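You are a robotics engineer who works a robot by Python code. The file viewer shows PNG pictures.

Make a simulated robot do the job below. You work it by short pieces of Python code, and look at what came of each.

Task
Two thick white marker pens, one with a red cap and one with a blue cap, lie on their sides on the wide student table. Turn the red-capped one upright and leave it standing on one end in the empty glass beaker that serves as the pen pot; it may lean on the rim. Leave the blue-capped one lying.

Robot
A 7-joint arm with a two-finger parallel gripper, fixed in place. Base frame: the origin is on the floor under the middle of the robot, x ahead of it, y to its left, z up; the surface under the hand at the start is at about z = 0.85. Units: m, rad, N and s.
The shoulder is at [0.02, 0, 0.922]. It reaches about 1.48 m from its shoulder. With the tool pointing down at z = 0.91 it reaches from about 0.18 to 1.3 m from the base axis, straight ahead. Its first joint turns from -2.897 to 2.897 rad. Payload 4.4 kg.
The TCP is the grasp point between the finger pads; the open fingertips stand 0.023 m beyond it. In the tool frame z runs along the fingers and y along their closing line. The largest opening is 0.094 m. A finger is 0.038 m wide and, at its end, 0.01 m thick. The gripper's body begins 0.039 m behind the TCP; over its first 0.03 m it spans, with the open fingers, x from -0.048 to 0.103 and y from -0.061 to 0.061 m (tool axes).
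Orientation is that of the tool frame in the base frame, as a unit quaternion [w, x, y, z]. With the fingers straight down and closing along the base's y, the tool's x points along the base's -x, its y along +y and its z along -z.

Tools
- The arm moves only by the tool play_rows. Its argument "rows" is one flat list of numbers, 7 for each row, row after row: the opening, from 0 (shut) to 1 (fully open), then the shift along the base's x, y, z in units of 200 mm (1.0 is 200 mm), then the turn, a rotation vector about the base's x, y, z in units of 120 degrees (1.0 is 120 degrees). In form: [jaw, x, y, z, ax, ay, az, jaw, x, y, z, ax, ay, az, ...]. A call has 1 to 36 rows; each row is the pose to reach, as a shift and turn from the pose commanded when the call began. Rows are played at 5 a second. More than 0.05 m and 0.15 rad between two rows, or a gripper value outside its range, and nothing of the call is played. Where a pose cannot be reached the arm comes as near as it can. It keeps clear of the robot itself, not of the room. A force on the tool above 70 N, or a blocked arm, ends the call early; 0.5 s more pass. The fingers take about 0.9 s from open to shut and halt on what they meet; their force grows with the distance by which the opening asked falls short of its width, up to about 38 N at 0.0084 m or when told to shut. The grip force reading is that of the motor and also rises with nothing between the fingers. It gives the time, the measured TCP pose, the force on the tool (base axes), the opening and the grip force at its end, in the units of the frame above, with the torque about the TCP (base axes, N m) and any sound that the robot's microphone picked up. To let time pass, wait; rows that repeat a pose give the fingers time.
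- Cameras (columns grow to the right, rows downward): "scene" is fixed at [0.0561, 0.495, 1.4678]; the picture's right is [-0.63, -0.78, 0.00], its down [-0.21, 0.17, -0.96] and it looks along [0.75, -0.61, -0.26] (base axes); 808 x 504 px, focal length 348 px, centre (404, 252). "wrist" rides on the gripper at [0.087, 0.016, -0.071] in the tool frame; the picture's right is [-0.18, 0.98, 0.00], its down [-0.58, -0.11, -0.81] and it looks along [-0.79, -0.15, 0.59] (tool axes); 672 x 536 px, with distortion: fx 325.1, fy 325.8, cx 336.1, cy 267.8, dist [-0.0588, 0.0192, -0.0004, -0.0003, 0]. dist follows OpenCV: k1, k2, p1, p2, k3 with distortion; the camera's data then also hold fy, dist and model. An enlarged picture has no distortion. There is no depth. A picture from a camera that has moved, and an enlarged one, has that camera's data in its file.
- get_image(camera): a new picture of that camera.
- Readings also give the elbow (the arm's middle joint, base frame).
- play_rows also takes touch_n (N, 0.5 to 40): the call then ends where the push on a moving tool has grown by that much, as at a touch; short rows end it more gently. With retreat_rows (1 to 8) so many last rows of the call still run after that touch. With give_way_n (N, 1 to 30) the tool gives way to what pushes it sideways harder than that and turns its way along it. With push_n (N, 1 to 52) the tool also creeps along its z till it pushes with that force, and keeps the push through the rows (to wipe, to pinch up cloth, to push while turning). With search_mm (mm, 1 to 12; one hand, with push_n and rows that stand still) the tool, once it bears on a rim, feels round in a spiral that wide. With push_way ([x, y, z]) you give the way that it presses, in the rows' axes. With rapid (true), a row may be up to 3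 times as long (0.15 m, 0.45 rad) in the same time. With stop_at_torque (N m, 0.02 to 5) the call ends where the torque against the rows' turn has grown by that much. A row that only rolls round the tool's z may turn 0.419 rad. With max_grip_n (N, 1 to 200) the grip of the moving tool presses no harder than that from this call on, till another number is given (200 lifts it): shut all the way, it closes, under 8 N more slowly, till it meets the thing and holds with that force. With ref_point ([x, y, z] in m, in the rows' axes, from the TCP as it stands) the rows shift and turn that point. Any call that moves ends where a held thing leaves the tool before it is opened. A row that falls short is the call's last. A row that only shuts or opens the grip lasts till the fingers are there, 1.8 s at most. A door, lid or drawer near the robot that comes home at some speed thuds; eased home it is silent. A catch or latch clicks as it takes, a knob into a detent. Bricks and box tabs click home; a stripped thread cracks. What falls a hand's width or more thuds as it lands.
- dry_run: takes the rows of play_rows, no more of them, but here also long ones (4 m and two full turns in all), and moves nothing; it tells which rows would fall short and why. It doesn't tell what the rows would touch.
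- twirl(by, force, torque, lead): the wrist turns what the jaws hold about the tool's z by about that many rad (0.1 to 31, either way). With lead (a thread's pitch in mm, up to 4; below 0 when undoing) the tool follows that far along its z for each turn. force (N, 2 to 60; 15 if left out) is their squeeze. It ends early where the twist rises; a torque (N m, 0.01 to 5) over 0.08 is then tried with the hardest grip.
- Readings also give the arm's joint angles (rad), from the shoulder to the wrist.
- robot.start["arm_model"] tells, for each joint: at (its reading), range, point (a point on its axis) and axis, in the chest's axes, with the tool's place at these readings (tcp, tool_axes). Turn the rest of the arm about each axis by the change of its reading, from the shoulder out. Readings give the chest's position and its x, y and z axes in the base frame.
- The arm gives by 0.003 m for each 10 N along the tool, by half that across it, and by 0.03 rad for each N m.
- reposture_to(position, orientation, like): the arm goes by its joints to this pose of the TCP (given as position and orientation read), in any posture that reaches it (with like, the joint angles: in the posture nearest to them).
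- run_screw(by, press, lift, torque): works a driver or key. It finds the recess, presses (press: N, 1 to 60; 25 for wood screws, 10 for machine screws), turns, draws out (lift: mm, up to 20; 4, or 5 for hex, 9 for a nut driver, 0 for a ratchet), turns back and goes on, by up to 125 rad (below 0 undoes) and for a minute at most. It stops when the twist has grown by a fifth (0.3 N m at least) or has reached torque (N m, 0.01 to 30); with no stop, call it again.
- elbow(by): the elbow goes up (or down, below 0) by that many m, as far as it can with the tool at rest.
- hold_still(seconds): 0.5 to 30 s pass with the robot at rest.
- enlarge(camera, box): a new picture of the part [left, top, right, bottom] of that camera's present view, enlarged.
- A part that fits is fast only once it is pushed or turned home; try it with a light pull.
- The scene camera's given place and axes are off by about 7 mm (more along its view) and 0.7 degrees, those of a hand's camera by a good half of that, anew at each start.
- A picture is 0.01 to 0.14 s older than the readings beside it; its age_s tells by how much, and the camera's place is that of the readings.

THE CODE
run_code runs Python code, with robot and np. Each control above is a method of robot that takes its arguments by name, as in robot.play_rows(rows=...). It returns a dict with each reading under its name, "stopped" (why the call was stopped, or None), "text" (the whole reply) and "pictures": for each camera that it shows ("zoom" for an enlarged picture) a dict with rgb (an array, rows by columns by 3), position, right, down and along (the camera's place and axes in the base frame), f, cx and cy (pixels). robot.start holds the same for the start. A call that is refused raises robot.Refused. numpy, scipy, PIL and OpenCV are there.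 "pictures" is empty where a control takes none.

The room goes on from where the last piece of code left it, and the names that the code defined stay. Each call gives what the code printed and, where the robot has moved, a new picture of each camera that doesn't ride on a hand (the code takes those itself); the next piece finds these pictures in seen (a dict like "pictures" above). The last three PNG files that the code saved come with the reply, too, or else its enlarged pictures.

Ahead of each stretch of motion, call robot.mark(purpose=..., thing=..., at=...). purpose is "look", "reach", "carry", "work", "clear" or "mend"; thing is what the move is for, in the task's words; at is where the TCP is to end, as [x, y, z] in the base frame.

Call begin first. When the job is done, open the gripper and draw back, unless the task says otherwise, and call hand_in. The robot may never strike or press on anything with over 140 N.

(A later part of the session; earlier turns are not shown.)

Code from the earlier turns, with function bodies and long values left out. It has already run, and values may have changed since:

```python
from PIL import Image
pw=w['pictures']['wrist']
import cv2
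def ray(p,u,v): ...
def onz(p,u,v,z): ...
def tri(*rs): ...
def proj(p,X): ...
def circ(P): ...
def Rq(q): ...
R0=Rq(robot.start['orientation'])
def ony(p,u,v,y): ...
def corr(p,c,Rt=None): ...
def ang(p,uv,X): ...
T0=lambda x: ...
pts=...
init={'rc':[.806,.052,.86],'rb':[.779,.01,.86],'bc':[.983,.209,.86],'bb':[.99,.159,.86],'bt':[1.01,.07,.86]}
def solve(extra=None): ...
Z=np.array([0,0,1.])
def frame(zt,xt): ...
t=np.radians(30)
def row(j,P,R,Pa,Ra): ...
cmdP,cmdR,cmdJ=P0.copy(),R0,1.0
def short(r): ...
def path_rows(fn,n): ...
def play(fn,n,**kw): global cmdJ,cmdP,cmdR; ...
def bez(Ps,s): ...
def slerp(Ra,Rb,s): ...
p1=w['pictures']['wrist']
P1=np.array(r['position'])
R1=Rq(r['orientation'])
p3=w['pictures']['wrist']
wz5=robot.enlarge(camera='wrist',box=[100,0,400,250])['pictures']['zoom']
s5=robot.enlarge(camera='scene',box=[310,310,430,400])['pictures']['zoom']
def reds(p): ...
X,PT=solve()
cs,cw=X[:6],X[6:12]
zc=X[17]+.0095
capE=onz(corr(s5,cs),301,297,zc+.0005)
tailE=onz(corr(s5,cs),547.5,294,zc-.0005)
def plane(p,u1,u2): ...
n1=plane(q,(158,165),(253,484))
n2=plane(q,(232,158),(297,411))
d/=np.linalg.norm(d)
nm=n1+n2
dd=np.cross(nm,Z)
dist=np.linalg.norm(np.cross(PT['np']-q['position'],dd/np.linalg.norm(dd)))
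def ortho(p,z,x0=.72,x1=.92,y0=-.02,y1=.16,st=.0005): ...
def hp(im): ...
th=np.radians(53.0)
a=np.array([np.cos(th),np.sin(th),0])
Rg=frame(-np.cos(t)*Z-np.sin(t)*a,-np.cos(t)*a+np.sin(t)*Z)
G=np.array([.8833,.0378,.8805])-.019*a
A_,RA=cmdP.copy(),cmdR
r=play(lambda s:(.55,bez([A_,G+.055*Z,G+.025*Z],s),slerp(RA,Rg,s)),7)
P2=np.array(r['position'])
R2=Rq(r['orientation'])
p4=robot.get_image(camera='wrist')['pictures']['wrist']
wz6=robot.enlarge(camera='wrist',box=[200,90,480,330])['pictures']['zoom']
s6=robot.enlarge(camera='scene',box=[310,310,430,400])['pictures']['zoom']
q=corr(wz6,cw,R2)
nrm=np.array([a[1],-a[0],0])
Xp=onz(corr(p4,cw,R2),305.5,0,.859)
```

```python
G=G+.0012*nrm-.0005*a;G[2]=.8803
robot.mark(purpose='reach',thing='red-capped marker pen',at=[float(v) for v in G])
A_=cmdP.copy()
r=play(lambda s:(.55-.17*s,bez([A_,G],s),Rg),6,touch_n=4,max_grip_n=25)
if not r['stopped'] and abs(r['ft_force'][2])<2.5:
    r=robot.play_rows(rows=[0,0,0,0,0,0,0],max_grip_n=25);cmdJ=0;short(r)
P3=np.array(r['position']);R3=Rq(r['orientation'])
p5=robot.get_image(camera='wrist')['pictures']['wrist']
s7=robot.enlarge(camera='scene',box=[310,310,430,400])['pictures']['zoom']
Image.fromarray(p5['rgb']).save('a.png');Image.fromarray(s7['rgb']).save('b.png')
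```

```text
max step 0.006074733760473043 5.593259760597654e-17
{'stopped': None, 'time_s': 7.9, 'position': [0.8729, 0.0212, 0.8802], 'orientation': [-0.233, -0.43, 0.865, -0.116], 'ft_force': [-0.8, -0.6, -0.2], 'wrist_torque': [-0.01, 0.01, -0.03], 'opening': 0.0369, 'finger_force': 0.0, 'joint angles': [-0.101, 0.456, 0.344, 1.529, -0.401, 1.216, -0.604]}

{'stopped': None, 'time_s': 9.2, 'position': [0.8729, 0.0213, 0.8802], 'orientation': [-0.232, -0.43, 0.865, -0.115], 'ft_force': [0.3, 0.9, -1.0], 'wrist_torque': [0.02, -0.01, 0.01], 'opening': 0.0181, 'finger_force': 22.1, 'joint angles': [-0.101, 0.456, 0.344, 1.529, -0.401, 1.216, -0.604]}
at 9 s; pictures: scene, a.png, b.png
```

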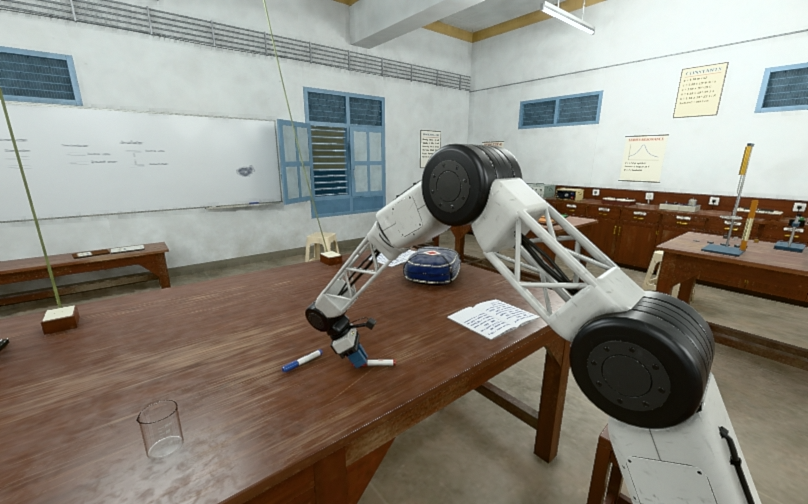

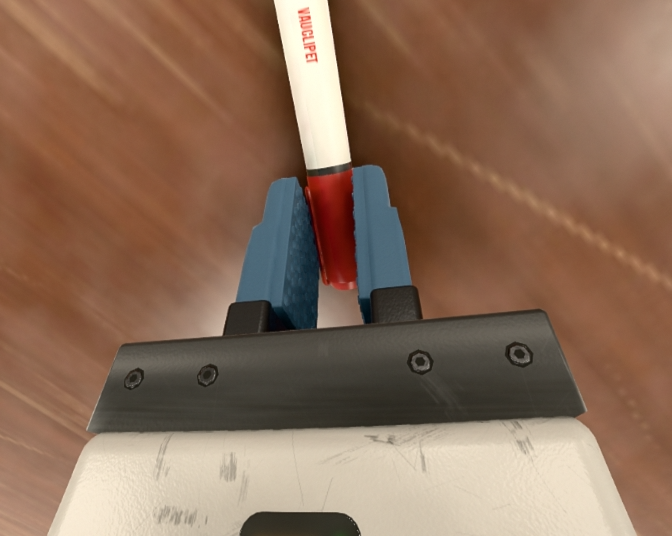

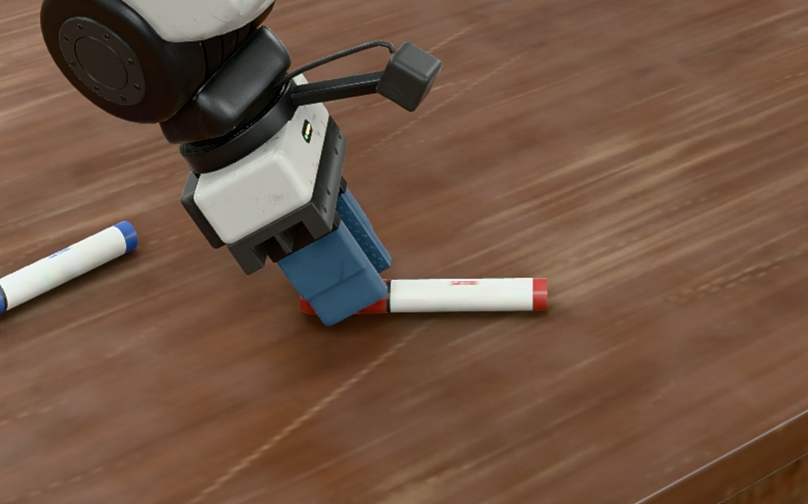

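```python
tail_t=R3.inv().apply(np.array([.8025,-.0700,.859])-P3);tail_t[1]=0;print(tail_t)
h=a.copy();Rf=frame(np.cos(t)*h-np.sin(t)*Z,-np.cos(t)*Z-np.sin(t)*h)
BC=np.array([.868,.518,0])
over=BC+.975*Z-Rf.apply(tail_t);end=BC+.853*Z-Rf.apply(tail_t);print(over,end)
A_=cmdP.copy()
def sm(u): u=np.clip(u,0,1);return u*u*(3-2*u)
def fn(s): return 0,bez([A_,A_+.17*Z,over+np.array([0,-.1,.06]),over],s),slerp(Rg,Rf,np.clip((s-.05)/.92,0,1))
for s in np.linspace(0,1,11):
    _,P,R=fn(s);print(round(s,1),P,P+R.apply(tail_t))
dr=robot.dry_run(rows=path_rows(fn,22))['text'];print(dr)
if 'every row' in dr:
    robot.mark(purpose='carry',thing='red-capped marker pen',at=[float(v) for v in end])
    r=play(fn,22)
    P4=np.array(r['position']);R4=Rq(r['orientation'])
    p6=robot.get_image(camera='wrist')['pictures']['wrist']
    s8=robot.enlarge(camera='scene',box=[40,300,310,470])['pictures']['zoom']
    Image.fromarray(p6['rgb']).save('a.png');Image.fromarray(s8['rgb']).save('b.png')
```

```text
[0.0892 0.     0.076 ]
[0.8552 0.5011 1.0903] [0.8552 0.5011 0.9683]
0.0 [0.8725 0.0215 0.8803] [ 0.8031 -0.0706  0.8591]
0.1 [0.872  0.0322 0.9291] [ 0.804  -0.0581  0.8981]
0.2 [0.8707 0.0618 0.9732] [ 0.8068 -0.023   0.9234]
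0.3 [0.8688 0.1062 1.012 ] [0.8109 0.0294 0.9449]
0.4 [0.8664 0.1615 1.0449] [0.8163 0.0949 0.9625]
0.5 [0.8639 0.2238 1.0715] [0.8229 0.1694 0.9762]
0.6 [0.8613 0.2891 1.0912] [0.8307 0.2484 0.9857]
0.7 [0.859  0.3534 1.1035] [0.8395 0.3276 0.9908]
0.8 [0.857  0.4128 1.1078] [0.8494 0.4027 0.9913]
0.9 [0.8557 0.4633 1.1036] [0.8601 0.4692 0.9866]
1.0 [0.8552 0.5011 1.0903] [0.868 0.518 0.975]
max step 0.046544459008476535 0.11607017443569762
every row is in reach
max step 0.046544459008476535 0.11607017443569762
{'stopped': None, 'time_s': 14.0, 'position': [0.8561, 0.4999, 1.0904], 'orientation': [0.447, -0.385, 0.776, 0.225], 'ft_force': [0.1, 0.1, -0.4], 'wrist_torque': [0.0, -0.01, 0.01], 'opening': 0.0181, 'finger_force': 22.2, 'joint angles': [-0.469, 0.052, 0.693, 1.396, 1.566, 0.391, -1.801]}
at 14 s; pictures: scene, a.png, b.png
```

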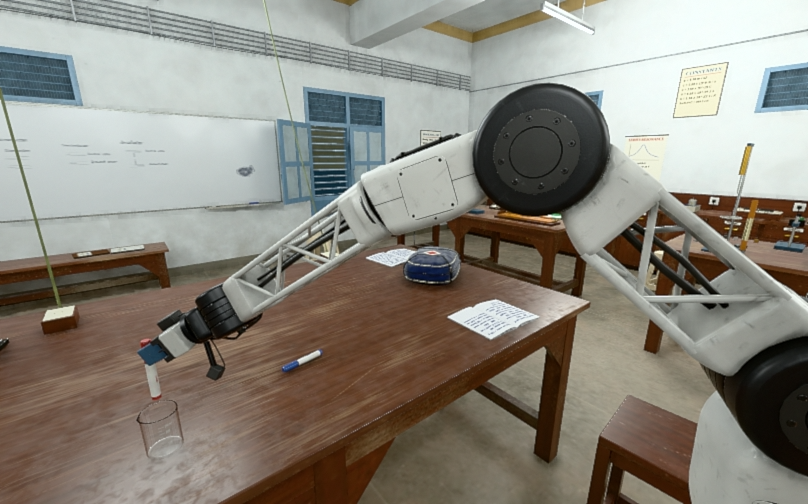

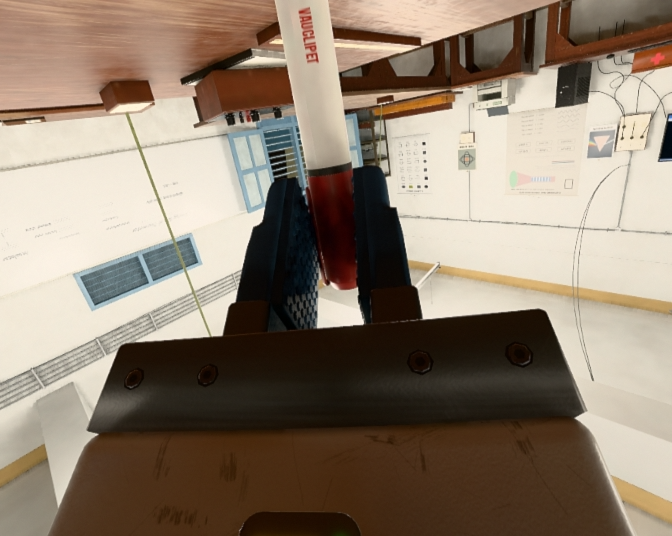

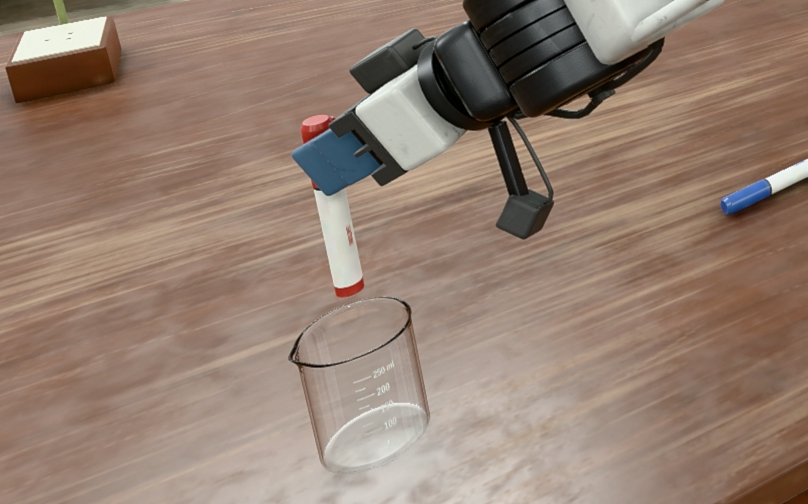

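```python
s9=robot.enlarge(camera='scene',box=[60,330,270,465])['pictures']['zoom']
q=corr(s9,cs);im=s9['rgb'].copy()
tl=P4+R4.apply(tail_t);ax=R4.apply(R3.inv().apply(a));print(tl,ax)
an=np.linspace(0,2*np.pi,24,endpoint=False)
ring=lambda c,r:np.stack([c[0]+r*np.cos(an),c[1]+r*np.sin(an),np.full(24,c[2])],1)
for Pn in (ring(tl,.0083),ring(tl+.135*ax,.008),ring([X[12],X[13],X[15]],X[14]),np.array([P4+R4.apply([x,.019,.023]) for x in(-.019,.019)])):
    for u,v in proj(q,Pn): cv2.circle(im,(int(round(u)),int(round(v))),1,(0,255,0),-1)
Image.fromarray(im).save('a.png')
```

```text
[0.8685 0.5172 0.9751] [ 0.0016 -0.0021  1.    ]
at 14 s; pictures: a.png
```

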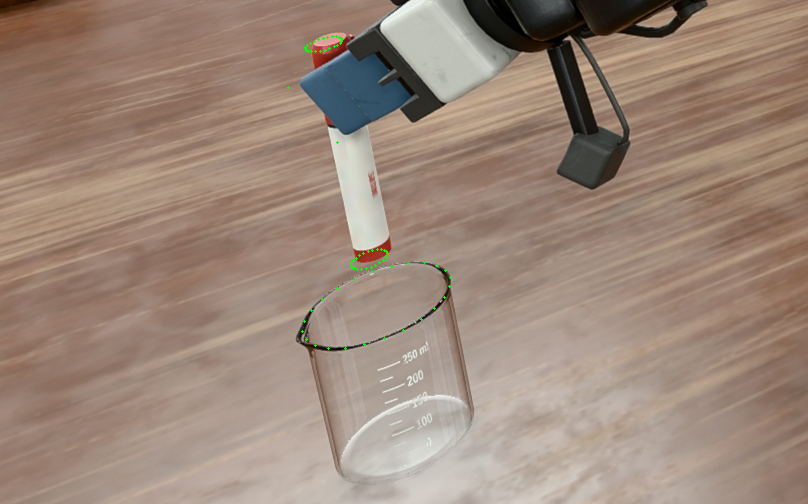

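```python
end=BC+.010*h+np.array([-.002,.001,.853])-Rf.apply(tail_t)
robot.mark(purpose='carry',thing='red-capped marker pen',at=[float(v) for v in end])
A_=cmdP.copy()
r=play(lambda s:(0,bez([A_,end+.07*Z,end+.014*Z],s),Rf),8)
if not r['stopped'] and np.linalg.norm(r['ft_force'])<2.5:
    A_=cmdP.copy()
    rows=[]
    for i in range(1,12): rows+=[0,0,0,-.0017*i/.2,0,0,0]
    r=robot.play_rows(rows=rows,touch_n=1.5);short(r)
P5=np.array(r['position']);R5=Rq(r['orientation']);print(P5+R5.apply(tail_t))
p7=robot.get_image(camera='wrist')['pictures']['wrist']
s10=robot.enlarge(camera='scene',box=[90,370,250,470])['pictures']['zoom']
Image.fromarray(p7['rgb']).save('a.png');Image.fromarray(s10['rgb']).save('b.png')
```

```text
max step 0.0200174026845638 1.7106458199130403e-16
{'stopped': None, 'time_s': 15.9, 'position': [0.8595, 0.5116, 0.9799], 'orientation': [0.447, -0.384, 0.776, 0.224], 'ft_force': [0.1, -0.2, -0.1], 'wrist_torque': [-0.02, 0.01, -0.01], 'opening': 0.0181, 'finger_force': 22.5, 'joint angles': [-0.48, 0.052, 0.902, 1.281, 1.799, 0.393, -2.049]}

{'stopped': "stopped in row 10: the force on the tool changed by as much as was asked; the commanded pose now lies on the row's line, as far along as the tool got", 'time_s': 18.4, 'position': [0.8611, 0.5106, 0.9685], 'orientation': [0.446, -0.385, 0.776, 0.224], 'ft_force': [-0.2, -0.1, 1.5], 'wrist_torque': [-0.01, 0.01, 0.02], 'opening': 0.0181, 'finger_force': 21.6, 'joint angles': [-0.478, 0.049, 0.93, 1.265, 1.82, 0.396, -2.072]}
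d in row 10: the force on the tool changed by as much as was asked; the commanded pose now lies on the row's line, as far along as the tool got
[0.8734 0.5277 0.8532]
at 18 s; pictures: scene, a.png, b.png
```

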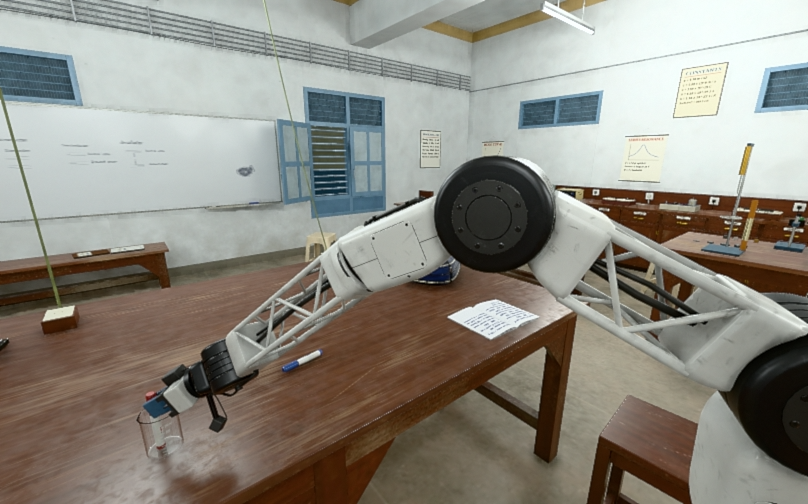

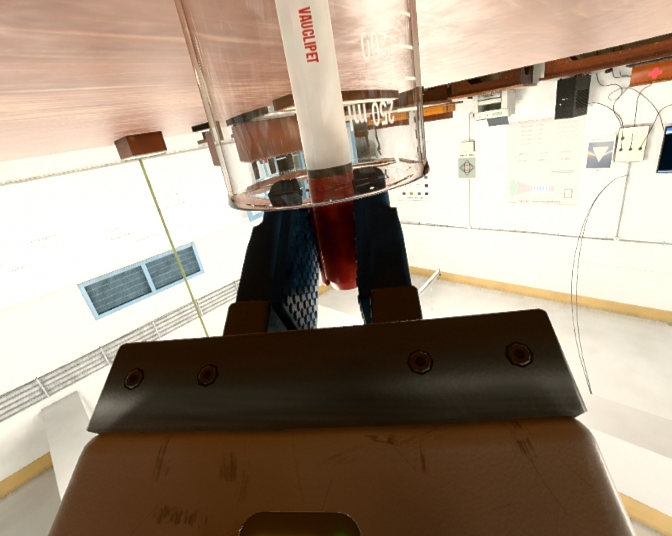

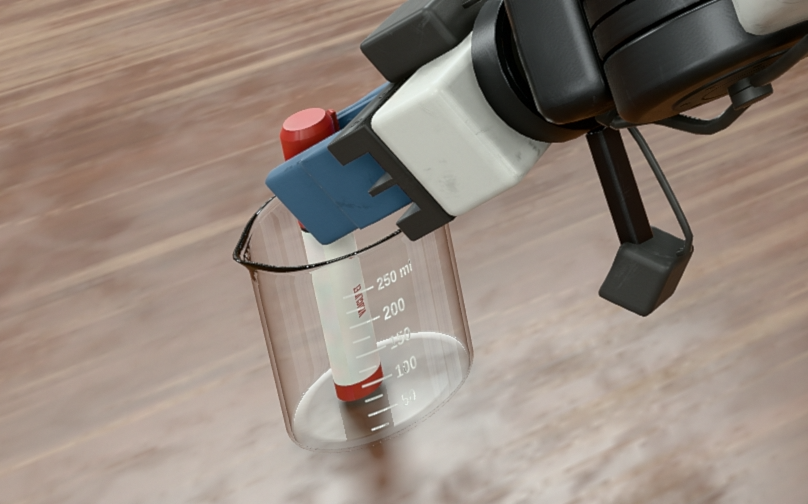

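```python
cmdP=P5.copy();A_=cmdP.copy()
away=A_-.09*h+.13*Z
robot.mark(purpose='clear',thing='red-capped marker pen',at=[float(v) for v in away])
rows=[.31,0,0,0,0,0,0]
def fn(s): return .31+.69*np.clip((s-.5)/.5,0,1),bez([A_,away],s),Rf
rows+=path_rows(fn,10)
r=robot.play_rows(rows=rows);short(r);cmdP=away
s11=robot.enlarge(camera='scene',box=[90,380,230,470])['pictures']['zoom']
Image.fromarray(s11['rgb']).save('a.png')
```

```text
max step 0.02340085468524596 0.0
{'stopped': None, 'time_s': 21.4, 'position': [0.8072, 0.4367, 1.1003], 'orientation': [0.449, -0.388, 0.774, 0.223], 'ft_force': [0.2, 0.0, 0.4], 'wrist_torque': [-0.01, -0.01, 0.03], 'opening': 0.0943, 'finger_force': 0.1, 'joint angles': [-0.426, -0.106, 0.787, 1.473, 1.585, 0.426, -1.854]}
at 21 s; pictures: scene, a.png
```

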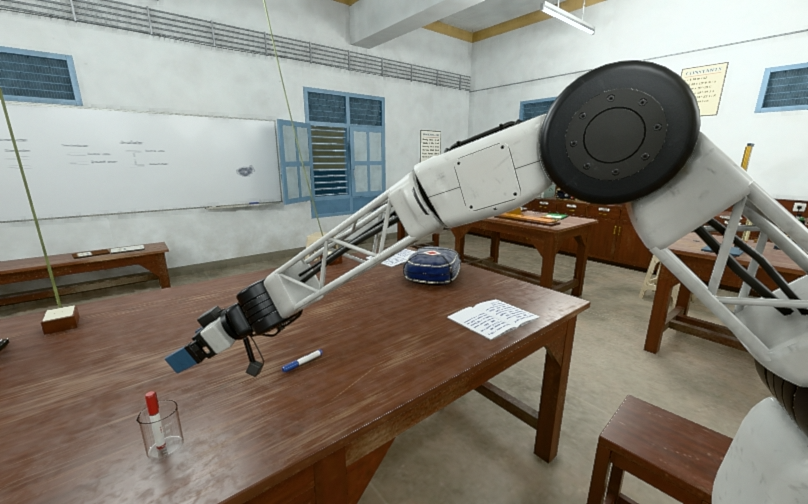

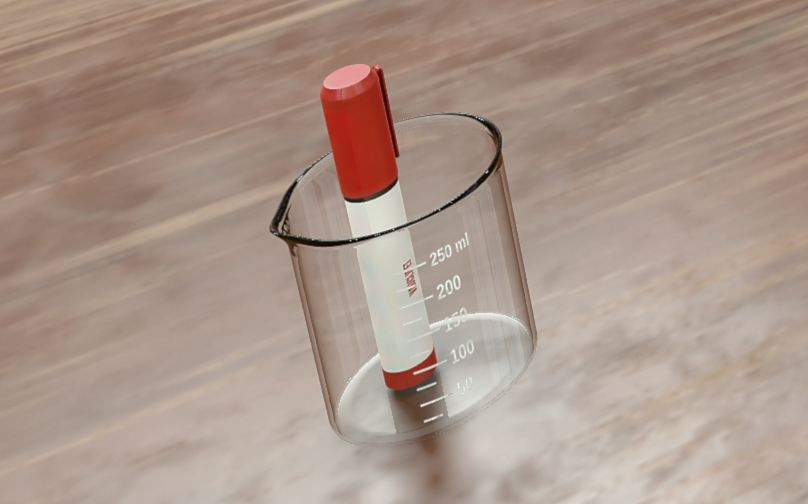

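```python
s12=robot.enlarge(camera='scene',box=[90,380,230,470])['pictures']['zoom']
s13=robot.enlarge(camera='scene',box=[270,320,430,420])['pictures']['zoom']
print(reds(s11),reds(s12))
Image.fromarray(s12['rgb']).save('a.png');Image.fromarray(s13['rgb']).save('b.png')
```

```text
[([358.3, 139.8], [321, 70, 74, 127, 5845])] [([358.3, 139.8], [321, 70, 75, 127, 5837])]
at 21 s; pictures: a.png, b.png
```

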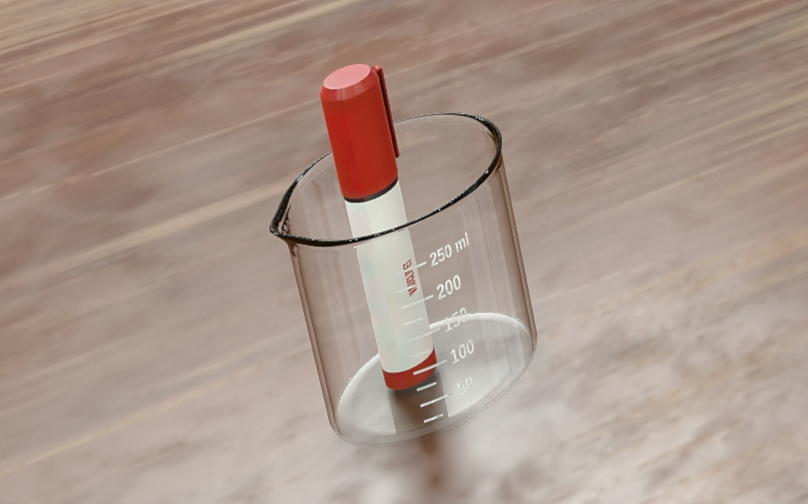

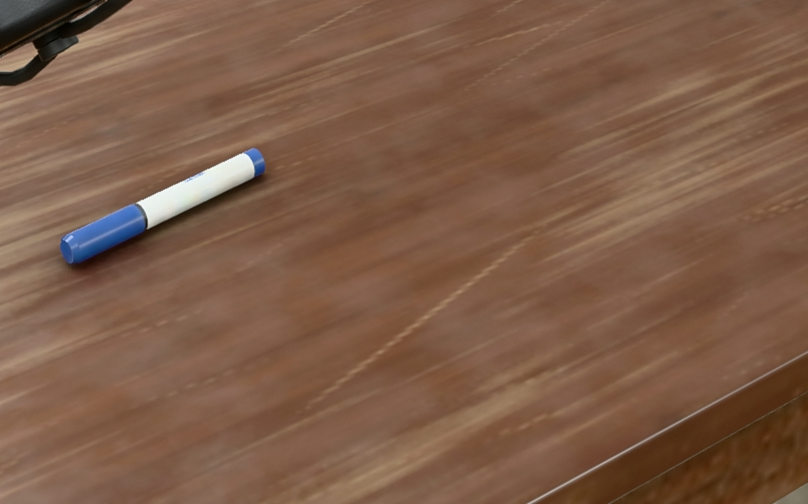

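Request:
hand_in()

```text
Handed in.
```

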